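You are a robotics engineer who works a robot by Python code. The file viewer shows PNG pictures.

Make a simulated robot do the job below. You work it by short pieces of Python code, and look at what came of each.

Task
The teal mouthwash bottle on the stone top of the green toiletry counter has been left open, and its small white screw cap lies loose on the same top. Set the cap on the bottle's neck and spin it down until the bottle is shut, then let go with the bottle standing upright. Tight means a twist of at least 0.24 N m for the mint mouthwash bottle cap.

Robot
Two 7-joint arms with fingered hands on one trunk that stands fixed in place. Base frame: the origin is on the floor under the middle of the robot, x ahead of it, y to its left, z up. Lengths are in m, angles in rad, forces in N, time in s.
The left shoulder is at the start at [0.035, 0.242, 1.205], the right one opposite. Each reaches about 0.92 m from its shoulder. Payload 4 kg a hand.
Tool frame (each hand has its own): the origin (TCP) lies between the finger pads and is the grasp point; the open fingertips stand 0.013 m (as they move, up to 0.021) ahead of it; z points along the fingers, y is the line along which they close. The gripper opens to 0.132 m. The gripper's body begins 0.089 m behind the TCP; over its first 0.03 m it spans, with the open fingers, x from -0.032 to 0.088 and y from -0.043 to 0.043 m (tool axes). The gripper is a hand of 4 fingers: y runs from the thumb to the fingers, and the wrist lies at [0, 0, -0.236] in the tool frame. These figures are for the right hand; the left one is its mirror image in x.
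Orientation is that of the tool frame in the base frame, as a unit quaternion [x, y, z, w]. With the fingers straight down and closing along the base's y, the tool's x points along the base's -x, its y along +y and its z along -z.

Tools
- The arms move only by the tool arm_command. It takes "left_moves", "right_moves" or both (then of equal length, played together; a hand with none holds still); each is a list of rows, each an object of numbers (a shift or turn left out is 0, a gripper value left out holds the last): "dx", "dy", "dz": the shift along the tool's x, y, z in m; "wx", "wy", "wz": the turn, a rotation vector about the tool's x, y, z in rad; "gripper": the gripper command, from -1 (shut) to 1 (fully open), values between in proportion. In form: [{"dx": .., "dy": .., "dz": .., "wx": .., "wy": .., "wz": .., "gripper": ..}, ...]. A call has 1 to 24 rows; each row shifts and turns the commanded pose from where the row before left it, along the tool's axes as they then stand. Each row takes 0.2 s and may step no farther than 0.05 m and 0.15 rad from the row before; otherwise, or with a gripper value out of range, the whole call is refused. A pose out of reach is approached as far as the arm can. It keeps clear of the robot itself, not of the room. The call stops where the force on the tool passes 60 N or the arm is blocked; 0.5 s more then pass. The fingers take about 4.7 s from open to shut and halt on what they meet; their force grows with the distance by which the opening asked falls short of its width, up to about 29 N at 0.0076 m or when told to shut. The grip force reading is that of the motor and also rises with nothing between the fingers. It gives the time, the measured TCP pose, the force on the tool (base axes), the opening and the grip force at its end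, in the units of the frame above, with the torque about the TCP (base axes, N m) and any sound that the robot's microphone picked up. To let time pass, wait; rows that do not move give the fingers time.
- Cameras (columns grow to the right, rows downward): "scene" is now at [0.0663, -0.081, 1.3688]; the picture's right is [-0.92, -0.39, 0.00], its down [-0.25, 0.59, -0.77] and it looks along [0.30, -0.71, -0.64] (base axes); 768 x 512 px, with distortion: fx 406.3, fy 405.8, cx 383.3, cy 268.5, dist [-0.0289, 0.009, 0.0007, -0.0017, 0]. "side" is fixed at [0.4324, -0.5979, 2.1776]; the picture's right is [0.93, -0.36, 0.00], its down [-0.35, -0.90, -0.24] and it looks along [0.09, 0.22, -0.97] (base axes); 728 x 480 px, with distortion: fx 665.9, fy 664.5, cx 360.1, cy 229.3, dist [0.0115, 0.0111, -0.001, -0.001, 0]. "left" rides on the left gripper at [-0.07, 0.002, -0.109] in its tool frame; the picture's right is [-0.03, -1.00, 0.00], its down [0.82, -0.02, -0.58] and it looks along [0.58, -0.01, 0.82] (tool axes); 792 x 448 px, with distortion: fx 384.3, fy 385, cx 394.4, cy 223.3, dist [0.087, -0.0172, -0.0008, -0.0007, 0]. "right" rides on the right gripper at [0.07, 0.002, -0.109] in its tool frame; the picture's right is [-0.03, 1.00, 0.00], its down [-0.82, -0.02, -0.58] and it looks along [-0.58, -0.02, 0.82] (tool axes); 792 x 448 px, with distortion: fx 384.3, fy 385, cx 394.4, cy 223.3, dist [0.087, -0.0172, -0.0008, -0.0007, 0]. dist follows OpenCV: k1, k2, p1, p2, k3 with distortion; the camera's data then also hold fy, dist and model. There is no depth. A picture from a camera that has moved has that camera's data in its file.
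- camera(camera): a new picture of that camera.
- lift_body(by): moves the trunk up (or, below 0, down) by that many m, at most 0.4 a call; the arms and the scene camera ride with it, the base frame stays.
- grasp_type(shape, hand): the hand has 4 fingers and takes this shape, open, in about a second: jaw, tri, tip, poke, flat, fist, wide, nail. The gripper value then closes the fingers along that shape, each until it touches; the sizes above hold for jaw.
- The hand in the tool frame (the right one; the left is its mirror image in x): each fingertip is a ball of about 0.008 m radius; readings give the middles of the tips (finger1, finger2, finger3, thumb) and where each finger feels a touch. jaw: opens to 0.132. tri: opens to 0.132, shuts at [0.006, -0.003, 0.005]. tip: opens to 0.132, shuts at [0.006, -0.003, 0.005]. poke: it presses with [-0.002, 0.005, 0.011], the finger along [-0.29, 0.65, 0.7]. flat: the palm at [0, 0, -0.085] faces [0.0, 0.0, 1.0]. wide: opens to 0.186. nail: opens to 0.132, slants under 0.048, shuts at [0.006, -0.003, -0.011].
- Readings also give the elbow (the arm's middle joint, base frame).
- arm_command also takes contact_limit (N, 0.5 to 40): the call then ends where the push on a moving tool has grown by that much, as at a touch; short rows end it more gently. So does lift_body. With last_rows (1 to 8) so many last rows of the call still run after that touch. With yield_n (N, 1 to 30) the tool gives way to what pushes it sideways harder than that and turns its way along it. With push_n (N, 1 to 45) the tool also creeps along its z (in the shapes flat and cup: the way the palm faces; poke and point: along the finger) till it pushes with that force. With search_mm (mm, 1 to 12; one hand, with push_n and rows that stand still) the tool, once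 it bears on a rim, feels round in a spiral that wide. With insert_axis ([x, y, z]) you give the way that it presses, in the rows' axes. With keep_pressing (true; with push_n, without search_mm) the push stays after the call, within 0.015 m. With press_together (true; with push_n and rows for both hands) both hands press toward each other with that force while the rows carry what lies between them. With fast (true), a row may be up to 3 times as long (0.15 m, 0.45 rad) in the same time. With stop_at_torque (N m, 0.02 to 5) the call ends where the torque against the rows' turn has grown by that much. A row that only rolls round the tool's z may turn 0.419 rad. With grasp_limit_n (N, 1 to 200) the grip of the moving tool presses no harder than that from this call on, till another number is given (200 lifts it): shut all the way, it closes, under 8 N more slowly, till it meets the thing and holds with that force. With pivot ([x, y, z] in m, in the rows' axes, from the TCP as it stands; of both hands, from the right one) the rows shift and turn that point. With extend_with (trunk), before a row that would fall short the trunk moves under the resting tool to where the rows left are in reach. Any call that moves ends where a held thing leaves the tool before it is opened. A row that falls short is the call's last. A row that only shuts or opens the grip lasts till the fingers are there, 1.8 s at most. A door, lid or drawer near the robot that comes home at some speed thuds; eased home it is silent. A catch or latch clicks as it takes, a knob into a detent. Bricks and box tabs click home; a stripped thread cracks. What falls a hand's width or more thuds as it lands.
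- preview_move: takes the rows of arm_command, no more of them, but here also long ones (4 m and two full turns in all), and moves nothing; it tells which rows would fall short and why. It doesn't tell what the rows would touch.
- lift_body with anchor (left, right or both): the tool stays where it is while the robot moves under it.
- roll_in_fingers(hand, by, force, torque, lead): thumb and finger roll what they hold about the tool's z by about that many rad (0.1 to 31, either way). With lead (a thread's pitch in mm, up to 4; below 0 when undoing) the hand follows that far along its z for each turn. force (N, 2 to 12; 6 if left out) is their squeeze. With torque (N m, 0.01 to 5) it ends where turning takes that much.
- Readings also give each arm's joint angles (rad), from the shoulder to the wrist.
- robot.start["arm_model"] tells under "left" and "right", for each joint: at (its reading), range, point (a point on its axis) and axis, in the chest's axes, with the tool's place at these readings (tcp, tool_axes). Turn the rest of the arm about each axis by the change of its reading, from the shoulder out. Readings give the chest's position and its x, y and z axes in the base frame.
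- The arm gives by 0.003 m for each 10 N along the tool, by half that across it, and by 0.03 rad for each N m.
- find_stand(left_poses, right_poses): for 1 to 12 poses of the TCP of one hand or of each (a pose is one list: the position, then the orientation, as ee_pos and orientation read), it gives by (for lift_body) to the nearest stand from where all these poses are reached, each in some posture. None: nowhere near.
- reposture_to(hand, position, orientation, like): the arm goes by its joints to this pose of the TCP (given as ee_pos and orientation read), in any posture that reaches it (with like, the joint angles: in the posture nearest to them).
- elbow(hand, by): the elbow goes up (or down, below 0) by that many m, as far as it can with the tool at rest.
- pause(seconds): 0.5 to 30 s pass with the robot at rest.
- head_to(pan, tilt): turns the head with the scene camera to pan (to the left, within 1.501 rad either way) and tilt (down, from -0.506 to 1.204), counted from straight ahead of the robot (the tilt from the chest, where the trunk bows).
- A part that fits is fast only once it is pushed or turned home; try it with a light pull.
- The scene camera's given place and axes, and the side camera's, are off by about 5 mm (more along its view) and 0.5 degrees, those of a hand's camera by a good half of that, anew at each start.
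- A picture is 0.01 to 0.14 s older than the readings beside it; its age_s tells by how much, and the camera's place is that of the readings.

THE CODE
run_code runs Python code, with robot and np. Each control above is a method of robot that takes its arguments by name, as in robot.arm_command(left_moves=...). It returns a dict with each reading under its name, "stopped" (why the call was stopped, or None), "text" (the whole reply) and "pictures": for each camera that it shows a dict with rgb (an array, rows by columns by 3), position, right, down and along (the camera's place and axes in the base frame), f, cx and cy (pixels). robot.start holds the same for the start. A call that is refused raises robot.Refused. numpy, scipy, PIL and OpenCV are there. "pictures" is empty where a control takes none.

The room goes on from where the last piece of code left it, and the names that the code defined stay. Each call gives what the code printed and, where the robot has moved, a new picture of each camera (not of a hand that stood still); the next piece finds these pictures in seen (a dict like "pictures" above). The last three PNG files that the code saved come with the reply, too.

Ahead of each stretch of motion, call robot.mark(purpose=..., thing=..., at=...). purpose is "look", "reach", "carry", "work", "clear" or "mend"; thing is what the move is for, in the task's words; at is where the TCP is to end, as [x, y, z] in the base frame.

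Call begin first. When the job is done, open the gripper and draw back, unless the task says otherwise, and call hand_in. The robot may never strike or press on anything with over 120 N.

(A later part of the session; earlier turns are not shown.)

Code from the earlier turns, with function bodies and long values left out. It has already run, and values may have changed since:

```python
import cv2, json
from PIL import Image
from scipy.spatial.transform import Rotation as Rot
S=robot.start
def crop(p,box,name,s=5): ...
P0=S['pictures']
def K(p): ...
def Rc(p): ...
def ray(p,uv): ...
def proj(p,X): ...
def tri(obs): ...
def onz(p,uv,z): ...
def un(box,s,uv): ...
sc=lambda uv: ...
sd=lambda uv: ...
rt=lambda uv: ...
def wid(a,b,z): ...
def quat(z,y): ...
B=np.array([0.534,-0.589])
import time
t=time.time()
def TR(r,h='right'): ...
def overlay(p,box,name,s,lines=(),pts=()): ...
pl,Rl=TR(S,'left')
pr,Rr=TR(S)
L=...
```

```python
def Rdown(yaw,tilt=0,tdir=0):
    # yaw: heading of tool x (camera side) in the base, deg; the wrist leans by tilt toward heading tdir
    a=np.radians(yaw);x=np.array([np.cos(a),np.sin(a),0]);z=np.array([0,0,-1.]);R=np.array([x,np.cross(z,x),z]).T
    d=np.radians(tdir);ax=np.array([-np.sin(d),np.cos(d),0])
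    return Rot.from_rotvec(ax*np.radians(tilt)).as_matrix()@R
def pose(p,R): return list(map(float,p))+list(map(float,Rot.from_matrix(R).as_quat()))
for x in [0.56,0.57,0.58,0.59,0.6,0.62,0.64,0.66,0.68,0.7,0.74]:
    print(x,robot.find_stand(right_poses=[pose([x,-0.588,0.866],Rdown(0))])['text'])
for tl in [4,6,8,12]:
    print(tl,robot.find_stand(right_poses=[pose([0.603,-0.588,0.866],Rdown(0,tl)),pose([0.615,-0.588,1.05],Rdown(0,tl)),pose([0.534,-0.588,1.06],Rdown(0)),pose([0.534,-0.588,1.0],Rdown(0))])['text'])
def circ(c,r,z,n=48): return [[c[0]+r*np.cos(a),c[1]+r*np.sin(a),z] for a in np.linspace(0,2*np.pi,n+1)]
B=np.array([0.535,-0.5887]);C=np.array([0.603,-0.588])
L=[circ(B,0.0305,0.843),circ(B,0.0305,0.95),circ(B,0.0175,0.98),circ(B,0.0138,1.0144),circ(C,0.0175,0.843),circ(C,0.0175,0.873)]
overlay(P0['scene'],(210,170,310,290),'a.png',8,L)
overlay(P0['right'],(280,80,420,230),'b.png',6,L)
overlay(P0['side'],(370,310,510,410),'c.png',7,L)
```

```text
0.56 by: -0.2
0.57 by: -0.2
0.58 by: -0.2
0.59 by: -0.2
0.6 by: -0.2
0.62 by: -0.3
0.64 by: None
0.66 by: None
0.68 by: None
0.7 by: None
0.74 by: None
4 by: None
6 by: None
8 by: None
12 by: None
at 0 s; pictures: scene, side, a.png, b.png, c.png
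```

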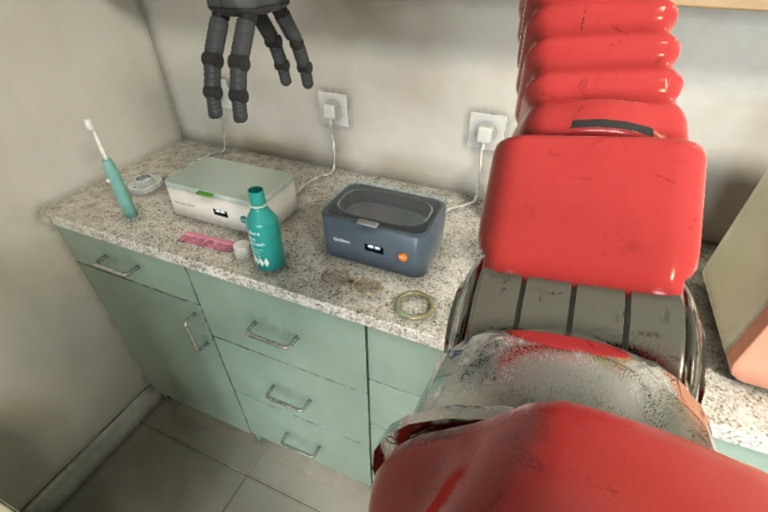

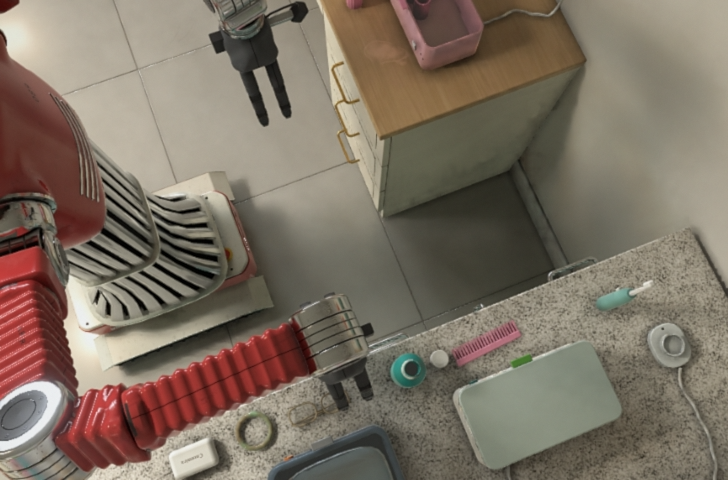

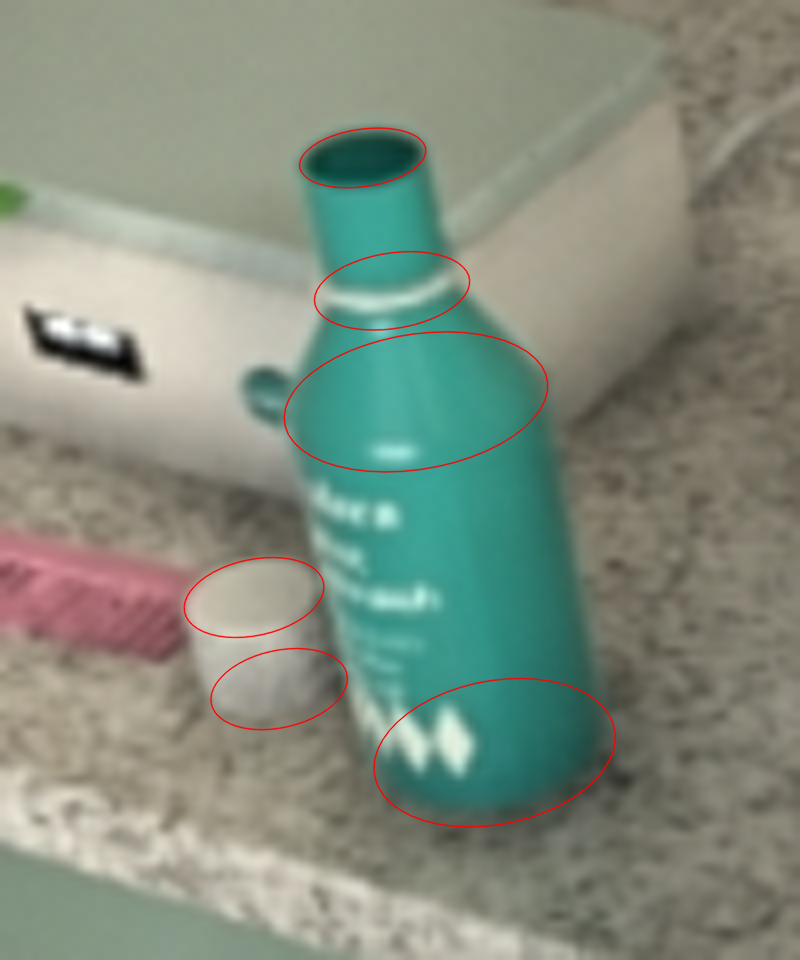

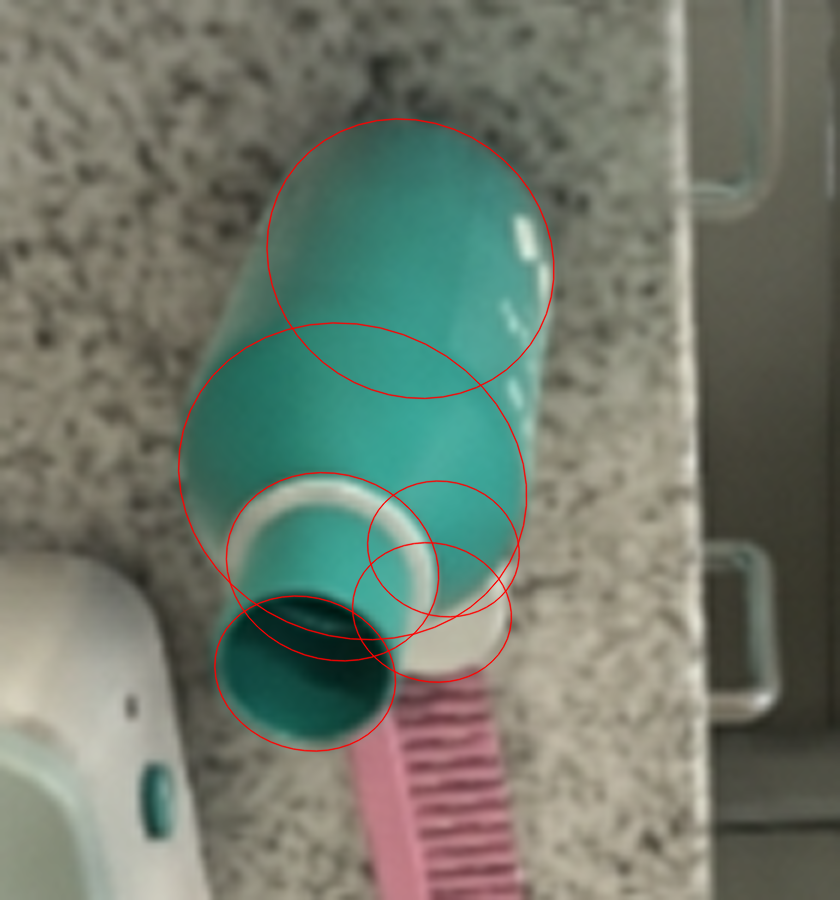

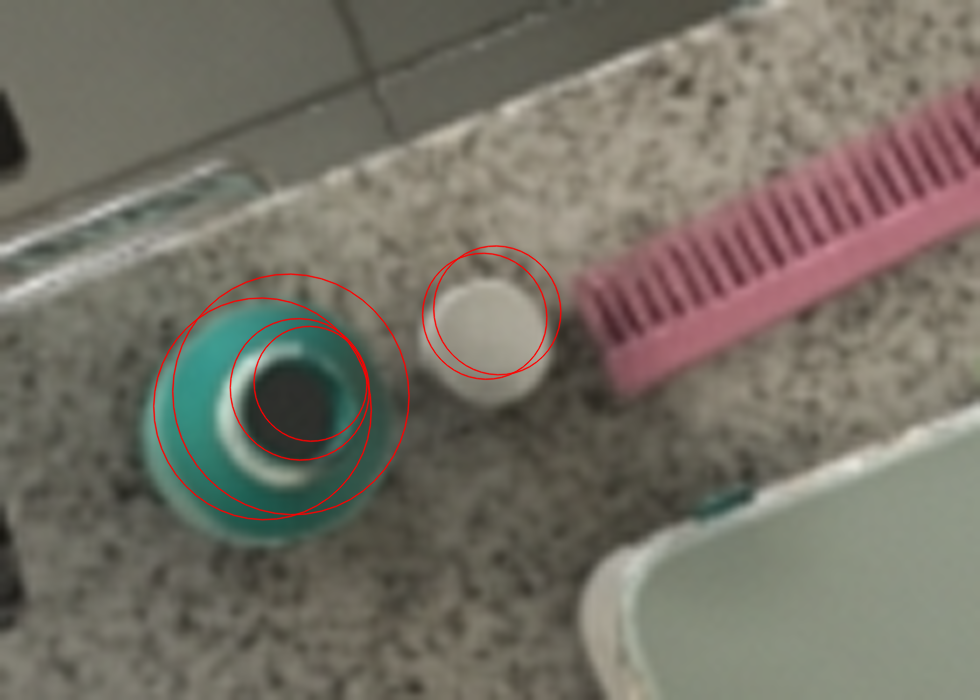

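```python
from scipy.spatial.transform import Slerp
def row(p0,R0,p1,R1,g=None):
    d=R0.T@(np.array(p1)-p0);w=Rot.from_matrix(R0.T@R1).as_rotvec()
    r=dict(zip(['dx','dy','dz','wx','wy','wz'],map(float,[*d,*w])))
    if g is not None: r['gripper']=float(g)
    return r
def rows_through(p0,R0,poses):
    out=[]
    for ps in poses:
        out.append(row(p0,R0,*ps));p0,R0=np.array(ps[0]),ps[1]
    return out
for x in [0.56,0.58,0.6,0.62,0.66]:
    r=robot.preview_move(right_moves=rows_through(pr,Rr,[([0.5,-0.56,1.1],Rdown(-90)),([x,-0.588,0.97],Rdown(0)),([x,-0.588,0.866],Rdown(0))]))
    print(x,r['text'])
for x in [0.5,0.52,0.53,0.54,0.55,0.56,0.57,0.58,0.59,0.6,0.61]:
    print(x,[robot.find_stand(right_poses=[pose([x,-0.588,z],Rdown(0))])['text'] for z in (0.67,0.77,0.87,0.97,1.05)])
```

```text
0.56 every row is in reach
right fingertips at the last pose, as now bent (base frame): [[0.577, -0.662, 0.862], [0.541, -0.662, 0.862], [0.541, -0.514, 0.862], [0.577, -0.514, 0.862]]
0.58 right hand would fall short: row 3 (row 3: joint 1 at its end (1 is at the shoulder); short by 0.035 m and 0.0 rad; another posture of the arm reaches the last pose; with extend_with the robot looks for a place from which the rows are in reach)
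right fingertips at the last pose, as now bent (base frame): [[0.597, -0.662, 0.862], [0.561, -0.662, 0.862], [0.561, -0.514, 0.862], [0.597, -0.514, 0.862]]
0.6 right hand would fall short: row 3 (row 3: joint 1, 2 at its end (1 is at the shoulder); short by 0.077 m and 0.0 rad; another posture of the arm reaches the last pose; with extend_with the robot looks for a place from which the rows are in reach)
right fingertips at the last pose, as now bent (base frame): [[0.617, -0.662, 0.862], [0.581, -0.662, 0.862], [0.581, -0.514, 0.862], [0.617, -0.514, 0.862]]
0.62 right hand would fall short: row 2, 3 (row 2: joint 1, 2 at its end (1 is at the shoulder); short by 0.013 m and 0.087 rad; the last pose is in reach with the trunk moved by -0.05 m; with extend_with the robot looks for a place from which the rows are in reach)
right fingertips at the last pose, as now bent (base frame): [[0.637, -0.662, 0.862], [0.601, -0.662, 0.862], [0.601, -0.514, 0.862], [0.637, -0.514, 0.862]]
0.66 right hand would fall short: row 2, 3 (row 2: joint 1, 2 at its end (1 is at the shoulder); short by 0.055 m and 0.401 rad; the last pose is in reach with the trunk moved by -0.2 m; with extend_with the robot looks for a place from which the rows are in reach)
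right fingertips at the last pose, as now bent (base frame): [[0.677, -0.662, 0.863], [0.641, -0.662, 0.862], [0.641, -0.514, 0.862], [0.677, -0.514, 0.862]]
0.5 ['by: -0.3', 'by: -0.2', 'by: -0.2', 'by: 0.0', 'by: 0.0']
0.52 ['by: -0.3', 'by: -0.3', 'by: -0.2', 'by: 0.0', 'by: 0.0']
0.53 ['by: -0.3', 'by: -0.3', 'by: -0.2', 'by: 0.0', 'by: 0.0']
0.54 ['by: -0.3', 'by: -0.3', 'by: -0.2', 'by: -0.1', 'by: 0.0']
0.55 ['by: -0.4', 'by: -0.3', 'by: -0.2', 'by: -0.1', 'by: 0.0']
0.56 ['by: -0.4', 'by: -0.3', 'by: -0.2', 'by: -0.1', 'by: 0.0']
0.57 ['by: -0.4', 'by: -0.3', 'by: -0.2', 'by: -0.1', 'by: 0.0']
0.58 ['by: -0.4', 'by: -0.3', 'by: -0.2', 'by: -0.1', 'by: None']
0.59 ['by: -0.4', 'by: -0.3', 'by: -0.2', 'by: -0.1', 'by: None']
0.6 ['by: -0.4', 'by: -0.3', 'by: -0.2', 'by: None', 'by: None']
0.61 ['by: -0.4', 'by: -0.3', 'by: -0.2', 'by: None', 'by: None']
at 0 s; pictures: scene, side
```

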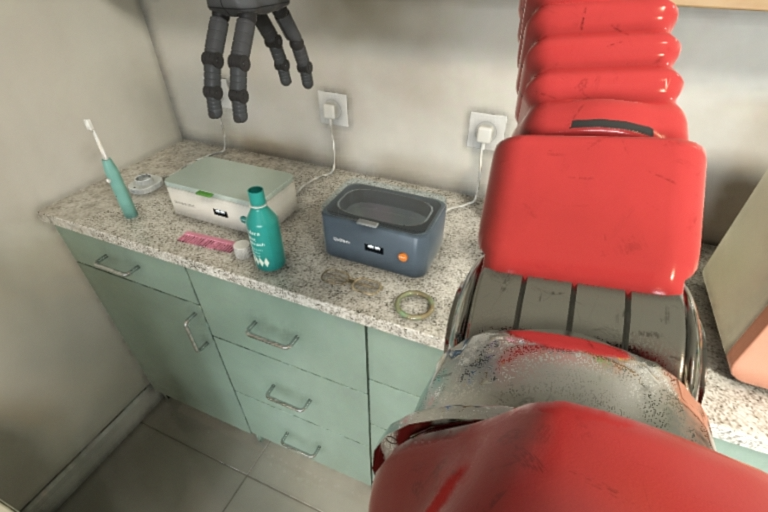

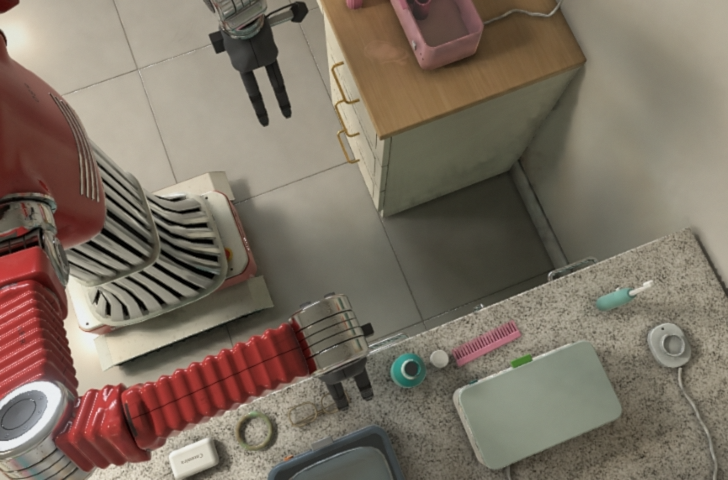

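```python
import re
from scipy.optimize import least_squares
AM=S['arm_model']['right']
def fk(q,cp,cR):
    R=np.eye(3);t=np.zeros(3);pts=[]
    for i in range(7):
        a=np.array(AM['axis'][i]);a=a/np.linalg.norm(a);p=np.array(AM['point'][i])
        pts.append(cp+cR@(R@p+t))
        Ri=Rot.from_rotvec(a*(q[i]-AM['at'][i])).as_matrix();ti=p-Ri@p
        t=R@ti+t;R=R@Ri
    return cp+cR@(R@np.array(AM['tcp'])+t),cR@R@np.array(AM['tool_axes']).T,pts
cp0=np.array(S['chest position']);cR0=np.array(S['chest axes']).T
print(fk(S['right_joint angles'],cp0,cR0))
for z in [0.866,1.05]:
  for x in [0.6,0.61,0.62,0.63,0.64,0.65,0.66,0.67,0.68,0.69,0.70,0.72]:
    r=robot.preview_move(right_moves=rows_through(pr,Rr,[([0.5,-0.56,1.1],Rdown(-90)),([x,-0.588,z],Rdown(0))]))
    print(z,x,r['text'].split('\n')[0][:210])
```

```text
(array([ 0.4235, -0.5278,  1.2162]), array([[-1.0001,  0.001 ,  0.0022],
       [ 0.0008,  1.    , -0.0007],
       [-0.0022, -0.0007, -1.0001]]), [array([ 0.0358, -0.171 ,  1.2052]), array([ 0.0358, -0.243 ,  1.2052]), array([ 0.0448, -0.3257,  1.271 ]), array([ 0.0966, -0.5157,  1.4242]), array([ 0.2013, -0.536 ,  1.4463]), array([ 0.4229, -0.5276,  1.4525]), array([ 0.4231, -0.5277,  1.3975])])
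0.866 0.6 right hand would fall short: row 2 (row 2: joint 1, 2 at its end (1 is at the shoulder); short by 0.04 m and 0.227 rad; another posture of the arm reaches the last pose; with extend_with the robot looks for a p
0.866 0.61 right hand would fall short: row 2 (row 2: joint 1, 2 at its end (1 is at the shoulder); short by 0.049 m and 0.279 rad; another posture of the arm reaches the last pose; with extend_with the robot looks for a 
0.866 0.62 right hand would fall short: row 2 (row 2: joint 1, 2 at its end (1 is at the shoulder); short by 0.06 m and 0.349 rad; the last pose is in reach with the trunk moved by -0.05 m; with extend_with the robot look
0.866 0.63 right hand would fall short: row 2 (row 2: joint 1, 2 at its end (1 is at the shoulder); short by 0.07 m and 0.401 rad; the last pose is in reach with the trunk moved by -0.05 m; with extend_with the robot look
0.866 0.64 right hand would fall short: row 2 (row 2: joint 1, 2 at its end (1 is at the shoulder); short by 0.08 m and 0.454 rad; the last pose is in reach with the trunk moved by -0.1 m; with extend_with the robot looks
0.866 0.65 right hand would fall short: row 2 (row 2: joint 1, 2 at its end (1 is at the shoulder); short by 0.089 m and 0.506 rad; the last pose is in reach with the trunk moved by -0.15 m; with extend_with the robot loo
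0.866 0.66 right hand would fall short: row 2 (row 2: joint 1, 2 at its end (1 is at the shoulder); short by 0.097 m and 0.524 rad; the last pose is in reach with the trunk moved by -0.2 m; with extend_with the robot look
0.866 0.67 right hand would fall short: row 2 (row 2: joint 1, 2 at its end (1 is at the shoulder); short by 0.107 m and 0.576 rad; no clear posture reaches the last pose from here; it does with the tool turned by [-0.367
0.866 0.68 right hand would fall short: row 2 (row 2: joint 1, 2 at its end (1 is at the shoulder); short by 0.117 m and 0.611 rad; no clear posture reaches the last pose from here; it does with the tool turned by [-0.367
0.866 0.69 right hand would fall short: row 2 (row 2: joint 1, 2 at its end (1 is at the shoulder); short by 0.125 m and 0.646 rad; no clear posture reaches the last pose from here; with extend_with the robot looks for a 
0.866 0.7 right hand would fall short: row 2 (row 2: joint 1, 2 at its end (1 is at the shoulder); short by 0.133 m and 0.663 rad; no clear posture reaches the last pose from here; with extend_with the robot looks for a 
0.866 0.72 right hand would fall short: row 2 (row 2: joint 1, 2 at its end (1 is at the shoulder); short by 0.152 m and 0.733 rad; no clear posture reaches the last pose from here; with extend_with the robot looks for a 
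1.05 0.6 every row is in reach
1.05 0.61 every row is in reach
1.05 0.62 right hand would fall short: row 2 (row 2: joint 1, 2 at its end (1 is at the shoulder); short by 0.004 m and 0.035 rad; another posture of the arm reaches the last pose; with extend_with the robot looks for a 
1.05 0.63 right hand would fall short: row 2 (row 2: joint 1, 2 at its end (1 is at the shoulder); short by 0.014 m and 0.14 rad; no clear posture reaches the last pose from here; it does with the tool turned by [-0.192,
1.05 0.64 right hand would fall short: row 2 (row 2: joint 1, 2 at its end (1 is at the shoulder); short by 0.024 m and 0.227 rad; no clear posture reaches the last pose from here; it does with the tool turned by [0.0, -
1.05 0.65 right hand would fall short: row 2 (row 2: joint 1, 2 at its end (1 is at the shoulder); short by 0.034 m and 0.314 rad; no clear posture reaches the last pose from here; it does with the tool turned by [0.0, -
1.05 0.66 right hand would fall short: row 2 (row 2: joint 1, 2 at its end (1 is at the shoulder); short by 0.043 m and 0.367 rad; no clear posture reaches the last pose from here; it does with the tool turned by [0.0, -
1.05 0.67 right hand would fall short: row 2 (row 2: joint 1, 2 at its end (1 is at the shoulder); short by 0.054 m and 0.471 rad; no clear posture reaches the last pose from here; it does with the tool turned by [0.0, -
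1.05 0.68 right hand would fall short: row 2 (row 2: joint 1, 2 at its end (1 is at the shoulder); short by 0.064 m and 0.524 rad; no clear posture reaches the last pose from here; it does with the tool turned by [0.0, -
1.05 0.69 right hand would fall short: row 2 (row 2: joint 1, 2 at its end (1 is at the shoulder); short by 0.073 m and 0.576 rad; no clear posture reaches the last pose from here; it does with the tool turned by [-0.367
1.05 0.7 right hand would fall short: row 2 (row 2: joint 1, 2 at its end (1 is at the shoulder); short by 0.083 m and 0.628 rad; no clear posture reaches the last pose from here; with extend_with the robot looks for a 
1.05 0.72 right hand would fall short: row 2 (row 2: joint 1, 2 at its end (1 is at the shoulder); short by 0.102 m and 0.698 rad; no clear posture reaches the last pose from here; with extend_with the robot looks for a
at 0 s; pictures: scene, side
```

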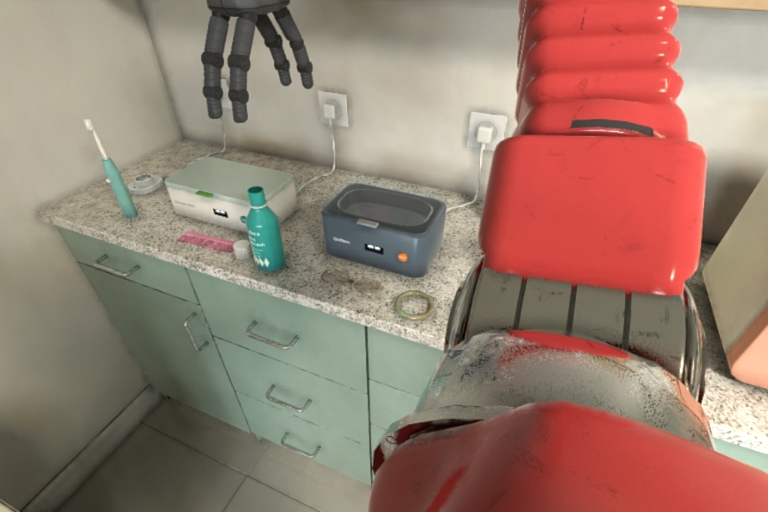

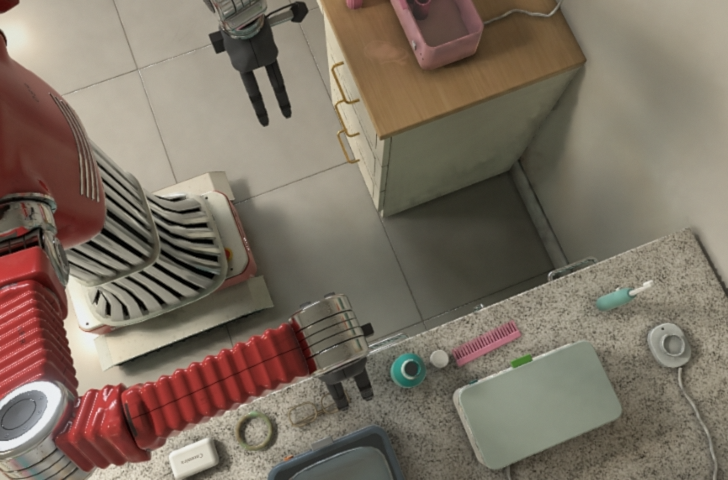

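```python
lo,hi=np.array(AM['range']).T
from scipy.optimize import minimize
def ikm(p,R,cp,cR,q0):
    def eq(v):
        a,b,_=fk(v[:7],cp,cR);return np.r_[(a-p)*5,Rot.from_matrix(R.T@b).as_rotvec()]
    r=minimize(lambda v:-v[7],np.r_[q0,0],method='SLSQP',constraints=[dict(type='eq',fun=eq),dict(type='ineq',fun=lambda v:np.r_[(v[:6]-lo[:6])-v[7],(hi[:6]-v[:6])-v[7]])],options=dict(maxiter=60))
    return r.x.round(2),round(float(np.linalg.norm(eq(r.x))),4)
for by in [-0.12,-0.15,-0.18,-0.21]:
    pit=0.057-by*0.7;cp=cp0+[-by*0.22,0,by];cR=Rot.from_rotvec([0,pit,0]).as_matrix()
    print(by)
    for p,R in [([0.603,-0.588,0.867],Rdown(0,4)),([0.61,-0.588,0.95],Rdown(0,4)),([0.585,-0.58,1.03],Rdown(30,2)),([0.535,-0.588,1.045],Rdown(70,4,70)),([0.535,-0.588,1.01],Rdown(-30,4,-30))]:
        print('  ',p,*ikm(np.array(p),R,cp,cR,[-0.7,2.4,0.5,0.8,-1,1.6,-1.5]))
```

```text
-0.12
   [0.603, -0.588, 0.867] [-1.    2.42  0.37  0.75 -0.68  1.35 -1.89  0.15] 0.0
   [0.61, -0.588, 0.95] [-1.    2.41  0.67  0.58 -0.92  1.6  -1.88  0.16] 0.0
   [0.585, -0.58, 1.03] [-0.84  2.3   0.89  0.75 -1.16  1.74 -2.29  0.27] 0.0
   [0.535, -0.588, 1.045] [-0.52  2.21  0.56  1.09 -1.11  1.65 -2.89  0.36] 0.0
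   [0.535, -0.588, 1.01] [-0.6   2.2   0.56  1.02 -1.02  1.64 -1.2   0.37] 0.0
-0.15
   [0.603, -0.588, 0.867] [-0.94  2.35  0.53  0.79 -0.86  1.44 -1.82  0.22] 0.0
   [0.61, -0.588, 0.95] [-0.96  2.38  0.85  0.58 -1.09  1.7  -1.86  0.19] 0.0
   [0.585, -0.58, 1.03] [-0.75  2.34  0.81  0.71 -1.1   1.78 -2.32  0.23] 0.0
   [0.535, -0.588, 1.045] [-0.44  2.25  0.52  1.05 -1.07  1.69 -2.92  0.32] 0.0
   [0.535, -0.588, 1.01] [-0.52  2.24  0.49  1.   -0.97  1.68 -1.23  0.33] 0.0
-0.18
   [0.603, -0.588, 0.867] [-0.89  2.3   0.68  0.81 -1.    1.53 -1.78  0.27] 0.0
   [0.61, -0.588, 0.95] [-0.95  2.36  1.05  0.56 -1.26  1.8  -1.85  0.21] 0.0
   [0.585, -0.58, 1.03] [-0.68  2.38  0.74  0.65 -1.05  1.82 -2.36  0.19] 0.0
   [0.535, -0.588, 1.045] [-0.38  2.29  0.48  1.   -1.03  1.73 -2.95  0.27] 0.0
   [0.535, -0.588, 1.01] [-0.44  2.28  0.44  0.96 -0.92  1.72 -1.26  0.29] 0.0
-0.21
   [0.603, -0.588, 0.867] [-0.85  2.26  0.82  0.82 -1.12  1.62 -1.76  0.3 ] 0.0
   [0.61, -0.588, 0.95] [-0.86  2.39  0.96  0.52 -1.2   1.83 -1.88  0.17] 0.0
   [0.585, -0.58, 1.03] [-0.64  2.43  0.67  0.56 -1.    1.87 -2.42  0.13] 0.0
   [0.535, -0.588, 1.045] [-0.33  2.34  0.44  0.94 -0.99  1.78 -3.    0.23] 0.0
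   [0.535, -0.588, 1.01] [-0.38  2.32  0.38  0.91 -0.87  1.77 -1.3   0.24] 0.0
at 0 s; pictures: none, as the robot has not moved
```

```python
robot.mark(purpose='reach',thing='white screw cap',at=[0.603,-0.588,0.867])
r=robot.lift_body(by=-0.16);print(r['text']);last=r
```

```text
clock: 2.5
left_ee_pos: [0.463, -0.0891, 1.0801]
left_orientation: [0.0, 1.0, 0.0, 0.0]
left_force: [0.0, 0.2, 0.7]
left_wrist_torque: [-0.02, -0.03, -0.03]
left_width: 0.1319
left_grasp_force: 0.1
left_shape: jaw
left_fingertips: [[-0.0184, 0.0742, 0.0053], [0.0185, 0.0726, 0.0047], [0.0183, -0.0744, 0.0054], [-0.0178, -0.0736, 0.0046]]
left_joint angles: [2.124, -0.037, -1.227, 1.271, -1.286, 1.977, -0.14]
left_elbow: [0.392, 0.1983, 1.1797]
right_ee_pos: [0.4229, -0.5278, 1.0541]
right_orientation: [0.001, 1.0, 0.0, 0.0]
right_force: [-0.2, -0.1, 0.1]
right_wrist_torque: [0.0, 0.01, 0.0]
right_width: 0.1318
right_grasp_force: 0.0
right_shape: jaw
right_fingertips: [[0.0184, 0.0735, 0.0051], [-0.0176, 0.0743, 0.0049], [-0.0169, -0.0743, 0.005], [0.0189, -0.0736, 0.0054]]
right_joint angles: [0.185, 2.368, -0.086, 1.595, -0.773, 1.497, 1.529]
right_elbow: [0.0976, -0.4929, 1.2942]
trunk travel left (down, up): [-0.272, 0.483]
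chest position: [0.0478, 0.0, 1.0456]
chest axes: [[0.9833, 0.0001, -0.1821], [0.0, 1.0, 0.0001], [0.1821, -0.0001, 0.9833]]
head pan, tilt: [-1.166, 0.691]
at 2 s; pictures: scene, right, left, side
```

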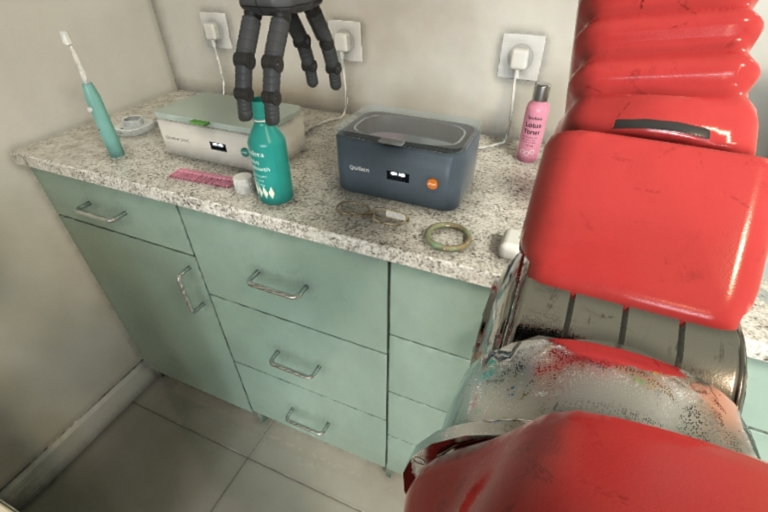

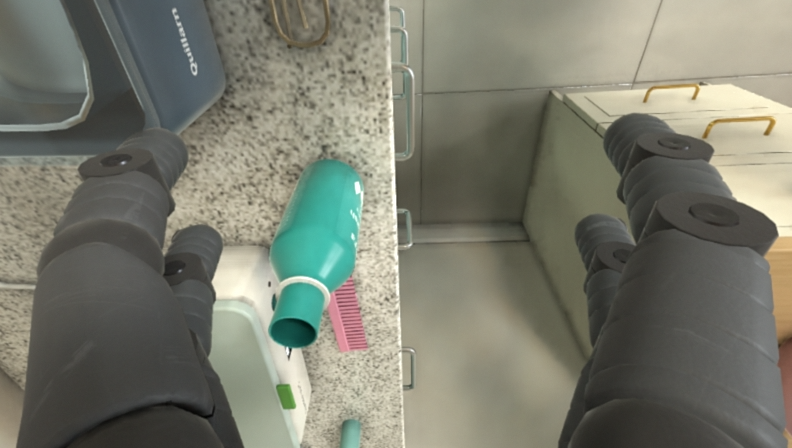

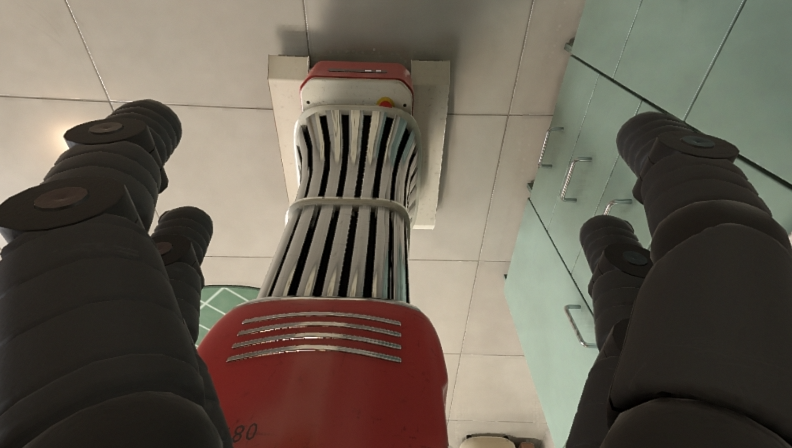

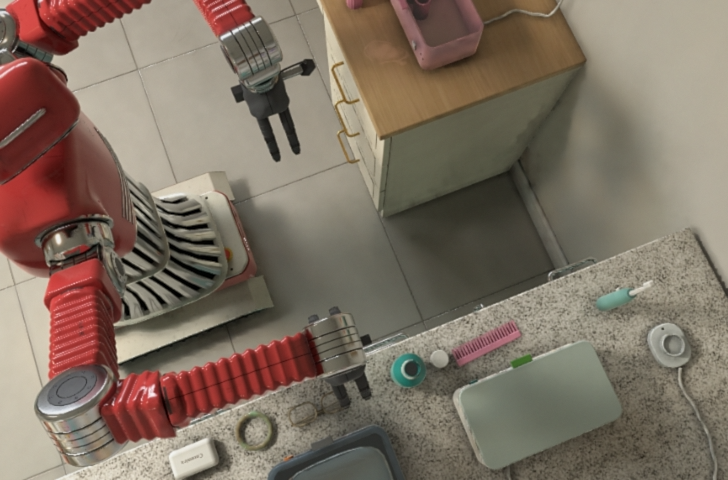

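```python
P1=dict(seen);r1=last
from scipy.interpolate import CubicSpline, PchipInterpolator
def boxpts(a,b,n=7): return np.array(np.meshgrid(*[np.linspace(a[i],b[i],n) for i in range(3)])).reshape(3,-1).T
def handpts(w):
    h=w/2+0.017
    return {'fing':np.r_[boxpts([-0.028,w/2,-0.03],[0.028,h,0.015]),boxpts([-0.028,-h,-0.03],[0.028,-w/2,0.015]),boxpts([-0.029,0.015,-0.089],[0.029,max(h,0.052),-0.03]),boxpts([-0.029,-max(h,0.052),-0.089],[0.029,-0.015,-0.03])],
            'palm':boxpts([-0.035,-0.043,-0.2],[0.035,0.043,-0.089],11),'block':boxpts([-0.053,-0.009,-0.14],[-0.03,0.009,-0.119]),'cam':boxpts([0.03,-0.016,-0.13],[0.09,0.016,-0.09])}
def rb(z): return np.interp(z,[0.84,0.952,0.979,0.984,0.985,1.015],[0.0305,0.0305,0.0175,0.0175,0.014,0.014])
def clear(p,R,w):
    o={}
    for k,X in handpts(w).items():
        W=p+X@R.T;d=np.linalg.norm(W[:,:2]-B,axis=1)-rb(W[:,2]);dz=W[:,2]-1.015
        o[k]=round(float(np.where(dz>0,np.hypot(np.maximum(d,0),dz),d).min()),4)
    return o
def bez(P,t):
    P=np.array(P,float)
    while len(P)>1: P=P[:-1]*(1-t)+P[1:]*t
    return P[0]
gv=lambda w:2*w/0.132-1
p0,R0=TR(last)
N=23;poses=[]
for i in range(1,N+1):
    t=i/N;s=0.5*t+0.5*(3*t*t-2*t**3)
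    p=bez([p0,[0.53,-0.51,1.06],[0.615,-0.51,1.02],[0.614,-0.585,0.95]],s)
    R=Rdown(-180+180*min(1,i/22),4*s)
    poses.append((p,R,gv(0.046)))
    print(i,p,clear(p,R,max(0.046,0.132-0.026*0.2*i)))
rows=rows_through(p0,R0,poses)
print(robot.preview_move(right_moves=rows+[row(poses[-1][0],poses[-1][1],[0.603,-0.588,0.866],Rdown(0,4))])['text'])
for tl in [0,2,3,4,5]: print(tl,clear(np.array([0.6025,-0.588,0.867]),Rdown(0,tl),0.02))
```

```text
1 [ 0.4307 -0.5265  1.0545] {'fing': 0.0578, 'palm': 0.1393, 'block': 0.1712, 'cam': 0.1794}
2 [ 0.4401 -0.5251  1.0547] {'fing': 0.0405, 'palm': 0.136, 'block': 0.1721, 'cam': 0.171}
3 [ 0.4508 -0.5235  1.0546] {'fing': 0.0284, 'palm': 0.1341, 'block': 0.1735, 'cam': 0.162}
4 [ 0.4625 -0.522   1.0542] {'fing': 0.0252, 'palm': 0.1333, 'block': 0.1735, 'cam': 0.153}
5 [ 0.4751 -0.5206  1.0532] {'fing': 0.0237, 'palm': 0.1311, 'block': 0.1728, 'cam': 0.1443}
6 [ 0.4882 -0.5194  1.0517] {'fing': 0.0211, 'palm': 0.1275, 'block': 0.1721, 'cam': 0.1364}
7 [ 0.5016 -0.5185  1.0495] {'fing': 0.0188, 'palm': 0.1235, 'block': 0.1713, 'cam': 0.1294}
8 [ 0.5151 -0.5181  1.0466] {'fing': 0.0211, 'palm': 0.1203, 'block': 0.1702, 'cam': 0.1228}
9 [ 0.5283 -0.5182  1.043 ] {'fing': 0.0295, 'palm': 0.1178, 'block': 0.1687, 'cam': 0.118}
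10 [ 0.5411 -0.519   1.0385] {'fing': 0.0416, 'palm': 0.1145, 'block': 0.1664, 'cam': 0.1133}
11 [ 0.5532 -0.5205  1.0334] {'fing': 0.031, 'palm': 0.1096, 'block': 0.1618, 'cam': 0.1085}
12 [ 0.5645 -0.5229  1.0275] {'fing': 0.019, 'palm': 0.1033, 'block': 0.1556, 'cam': 0.1034}
13 [ 0.5747 -0.526   1.021 ] {'fing': 0.0079, 'palm': 0.0964, 'block': 0.1484, 'cam': 0.1003}
14 [ 0.5838 -0.53    1.0139] {'fing': 0.0082, 'palm': 0.0903, 'block': 0.1403, 'cam': 0.0985}
15 [ 0.5916 -0.5348  1.0065] {'fing': 0.0183, 'palm': 0.085, 'block': 0.1314, 'cam': 0.0968}
16 [ 0.5981 -0.5404  0.9987] {'fing': 0.0218, 'palm': 0.0789, 'block': 0.122, 'cam': 0.0964}
17 [ 0.6034 -0.5465  0.9908] {'fing': 0.0149, 'palm': 0.0711, 'block': 0.1123, 'cam': 0.0971}
18 [ 0.6074 -0.5531  0.9829] {'fing': 0.0091, 'palm': 0.0622, 'block': 0.1022, 'cam': 0.0984}
19 [ 0.6103 -0.5599  0.9752] {'fing': 0.0074, 'palm': 0.0549, 'block': 0.0907, 'cam': 0.1001}
20 [ 0.6123 -0.5668  0.9679] {'fing': 0.0103, 'palm': 0.0509, 'block': 0.0802, 'cam': 0.1019}
21 [ 0.6134 -0.5735  0.9611] {'fing': 0.016, 'palm': 0.0495, 'block': 0.0717, 'cam': 0.1036}
22 [ 0.6139 -0.5796  0.9551] {'fing': 0.0214, 'palm': 0.0477, 'block': 0.0656, 'cam': 0.1048}
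23 [ 0.614 -0.585  0.95 ] {'fing': 0.0231, 'palm': 0.0449, 'block': 0.0609, 'cam': 0.1037}
every row is in reach
right fingertips at the last pose, as now bent (base frame): [[0.62, -0.661, 0.861], [0.584, -0.661, 0.863], [0.584, -0.513, 0.863], [0.62, -0.513, 0.861]]
0 {'fing': 0.0101, 'palm': 0.0039, 'block': 0.0005, 'cam': 0.0694}
2 {'fing': 0.0096, 'palm': 0.0076, 'block': 0.0047, 'cam': 0.072}
3 {'fing': 0.0094, 'palm': 0.0095, 'block': 0.0068, 'cam': 0.0733}
4 {'fing': 0.0091, 'palm': 0.0113, 'block': 0.0089, 'cam': 0.0745}
5 {'fing': 0.0089, 'palm': 0.0131, 'block': 0.0111, 'cam': 0.0757}
at 2 s; pictures: scene, side
```

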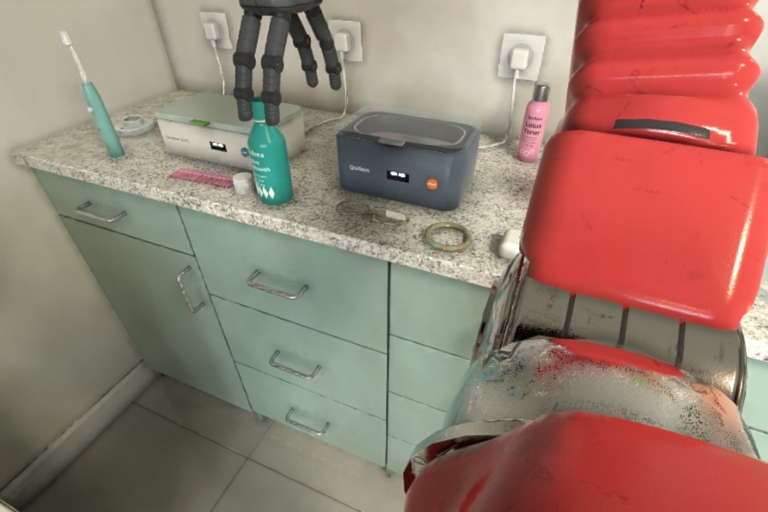

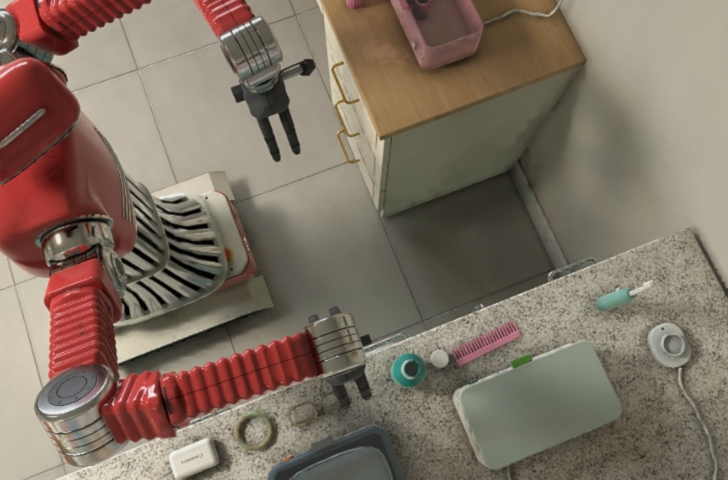

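```python
poses=[];cl=[]
for i in range(1,N+1):
    t=i/N;s=0.5*t+0.5*(3*t*t-2*t**3)
    p=bez([p0,[0.51,-0.485,1.065],[0.64,-0.47,1.04],[0.615,-0.586,0.95]],s)
    R=Rdown(-180+180*min(1,i/22),4*s)
    poses.append((p,R,gv(0.046)))
    cl.append(min(clear(p,R,max(0.046,0.132-0.024*0.2*i)).values()))
print(cl)
rows=rows_through(p0,R0,poses)
pv=robot.preview_move(right_moves=rows+[row(poses[-1][0],poses[-1][1],[0.603,-0.588,0.866],Rdown(0,4))])['text'];print(pv)
def show(r):
    print('\n'.join(l for l in r['text'].split('\n') if not l.startswith('left_') and not l.startswith('head') and not l.startswith('chest axes')))
if min(cl)>0.018 and pv.startswith('every'):
    last=robot.arm_command(right_moves=rows);show(last);cmd=poses[-1][:2]
```

```text
[0.0589, 0.043, 0.0328, 0.0317, 0.0316, 0.0279, 0.0276, 0.0369, 0.0481, 0.0606, 0.0551, 0.0437, 0.0318, 0.0281, 0.0335, 0.0399, 0.0352, 0.0248, 0.0202, 0.0174, 0.0196, 0.0235, 0.0244]
every row is in reach
right fingertips at the last pose, as now bent (base frame): [[0.62, -0.661, 0.861], [0.584, -0.661, 0.863], [0.584, -0.513, 0.863], [0.62, -0.513, 0.861]]
at 2 s; pictures: scene, side
```

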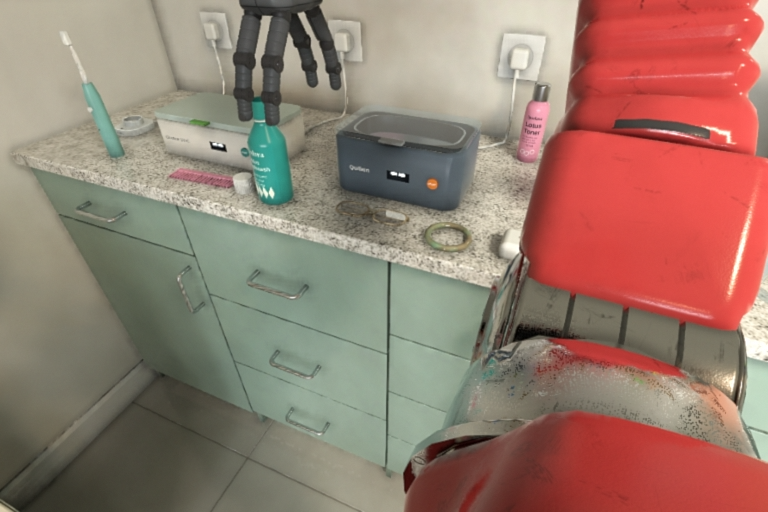

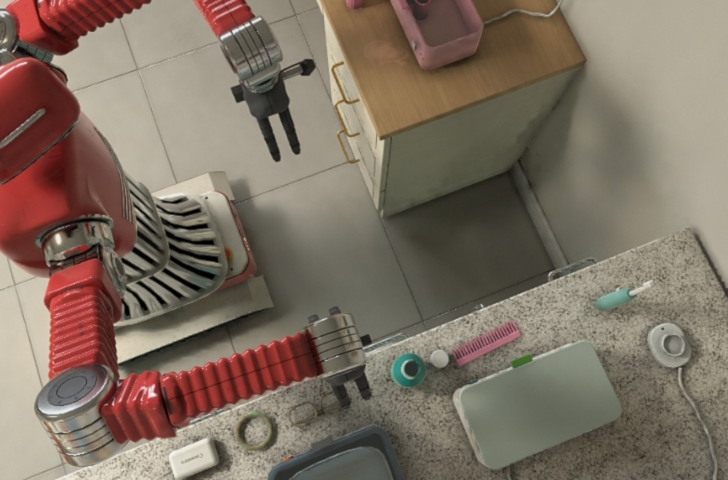

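```python
last=robot.arm_command(right_moves=rows);show(last);cmd=poses[-1][:2]
```

```text
clock: 8.3
right_ee_pos: [0.6143, -0.586, 0.9506]
right_orientation: [0.999, 0.001, -0.034, 0.0]
right_force: [-0.1, -0.5, 0.3]
right_wrist_torque: [-0.03, -0.01, 0.0]
right_width: 0.0456
right_grasp_force: 0.0
right_shape: jaw
right_fingertips: [[0.0182, 0.0313, 0.0048], [-0.0181, 0.0309, 0.0046], [-0.0187, -0.0315, 0.0052], [0.0181, -0.0311, 0.005]]
right_joint angles: [-0.922, 2.452, 0.67, 0.485, -0.92, 1.698, -1.922]
right_elbow: [0.3328, -0.4531, 1.1508]
right joints allow a turn about the tool's z of: [4.887, -1.047]
trunk travel left (down, up): [-0.272, 0.483]
chest position: [0.0488, 0.0002, 1.045]
at 8 s; pictures: scene, right, side
```

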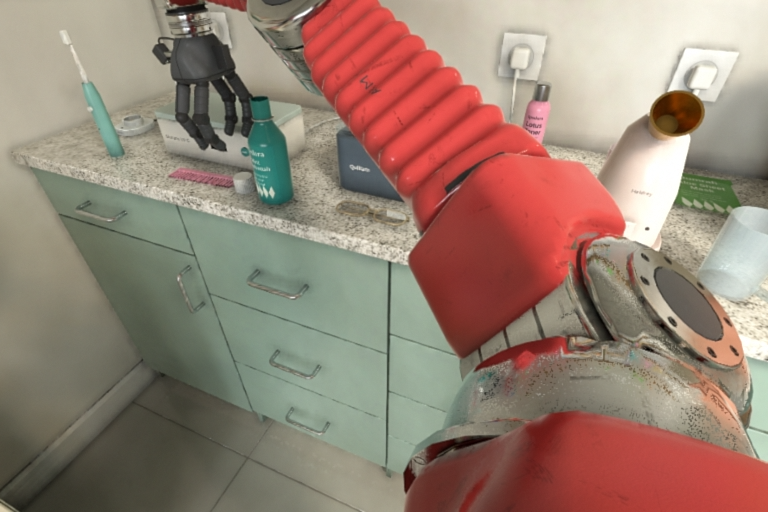

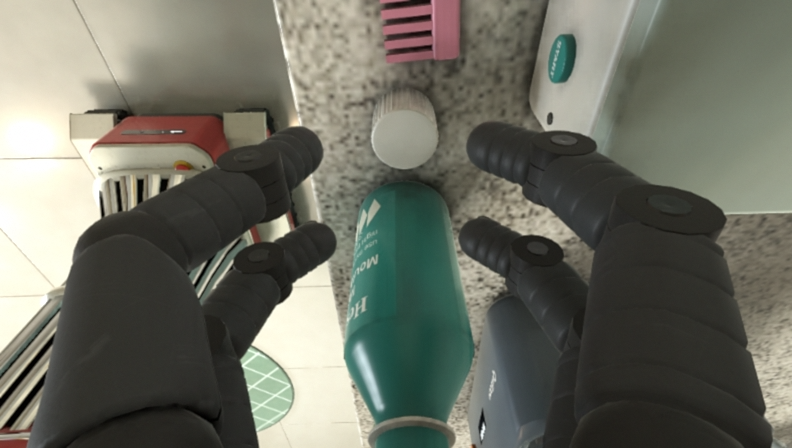

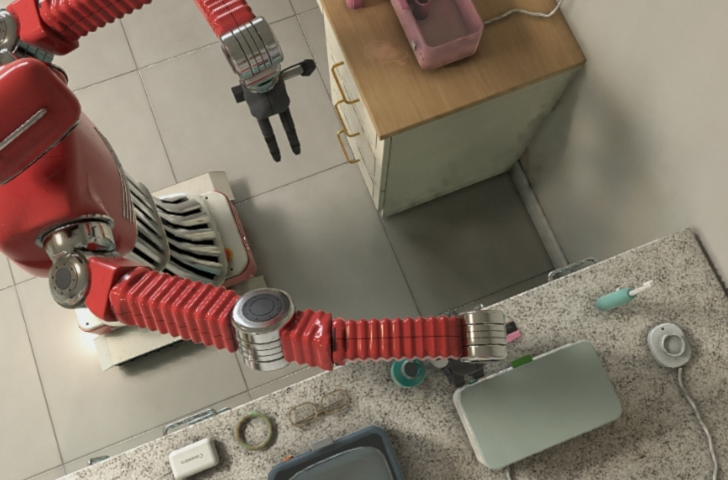

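```python
def avg(cam,n=6):
    ps=[robot.camera(camera=cam)['pictures'][cam] for _ in range(n)]
    p=dict(ps[-1]);p['rgb']=np.mean([q['rgb'] for q in ps],0).round().astype(np.uint8);return p
P2=dict(seen);r2=last
p2,R2=TR(r2)
L=[circ(B,0.0305,0.843),circ(B,0.0305,0.95),circ(B,0.0175,0.98),circ(B,0.0138,1.0144),circ(C,0.0175,0.843),circ(C,0.0175,0.873)]
def gam(p,g=0.6):
    q=dict(p);q['rgb']=(255*(p['rgb']/255.)**g).astype(np.uint8);return q
overlay(gam(P2['right'],0.8),(200,0,740,448),'a.png',3,L,[p2+R2@np.array(t) for t in r2['right_fingertips']])
overlay(P1['right'],(240,140,400,370),'b.png',5,L)
overlay(P2['scene'],(140,10,320,220),'c.png',5,L,[p2+R2@np.array(t) for t in r2['right_fingertips']])
```

```text
at 8 s; pictures: a.png, b.png, c.png
```

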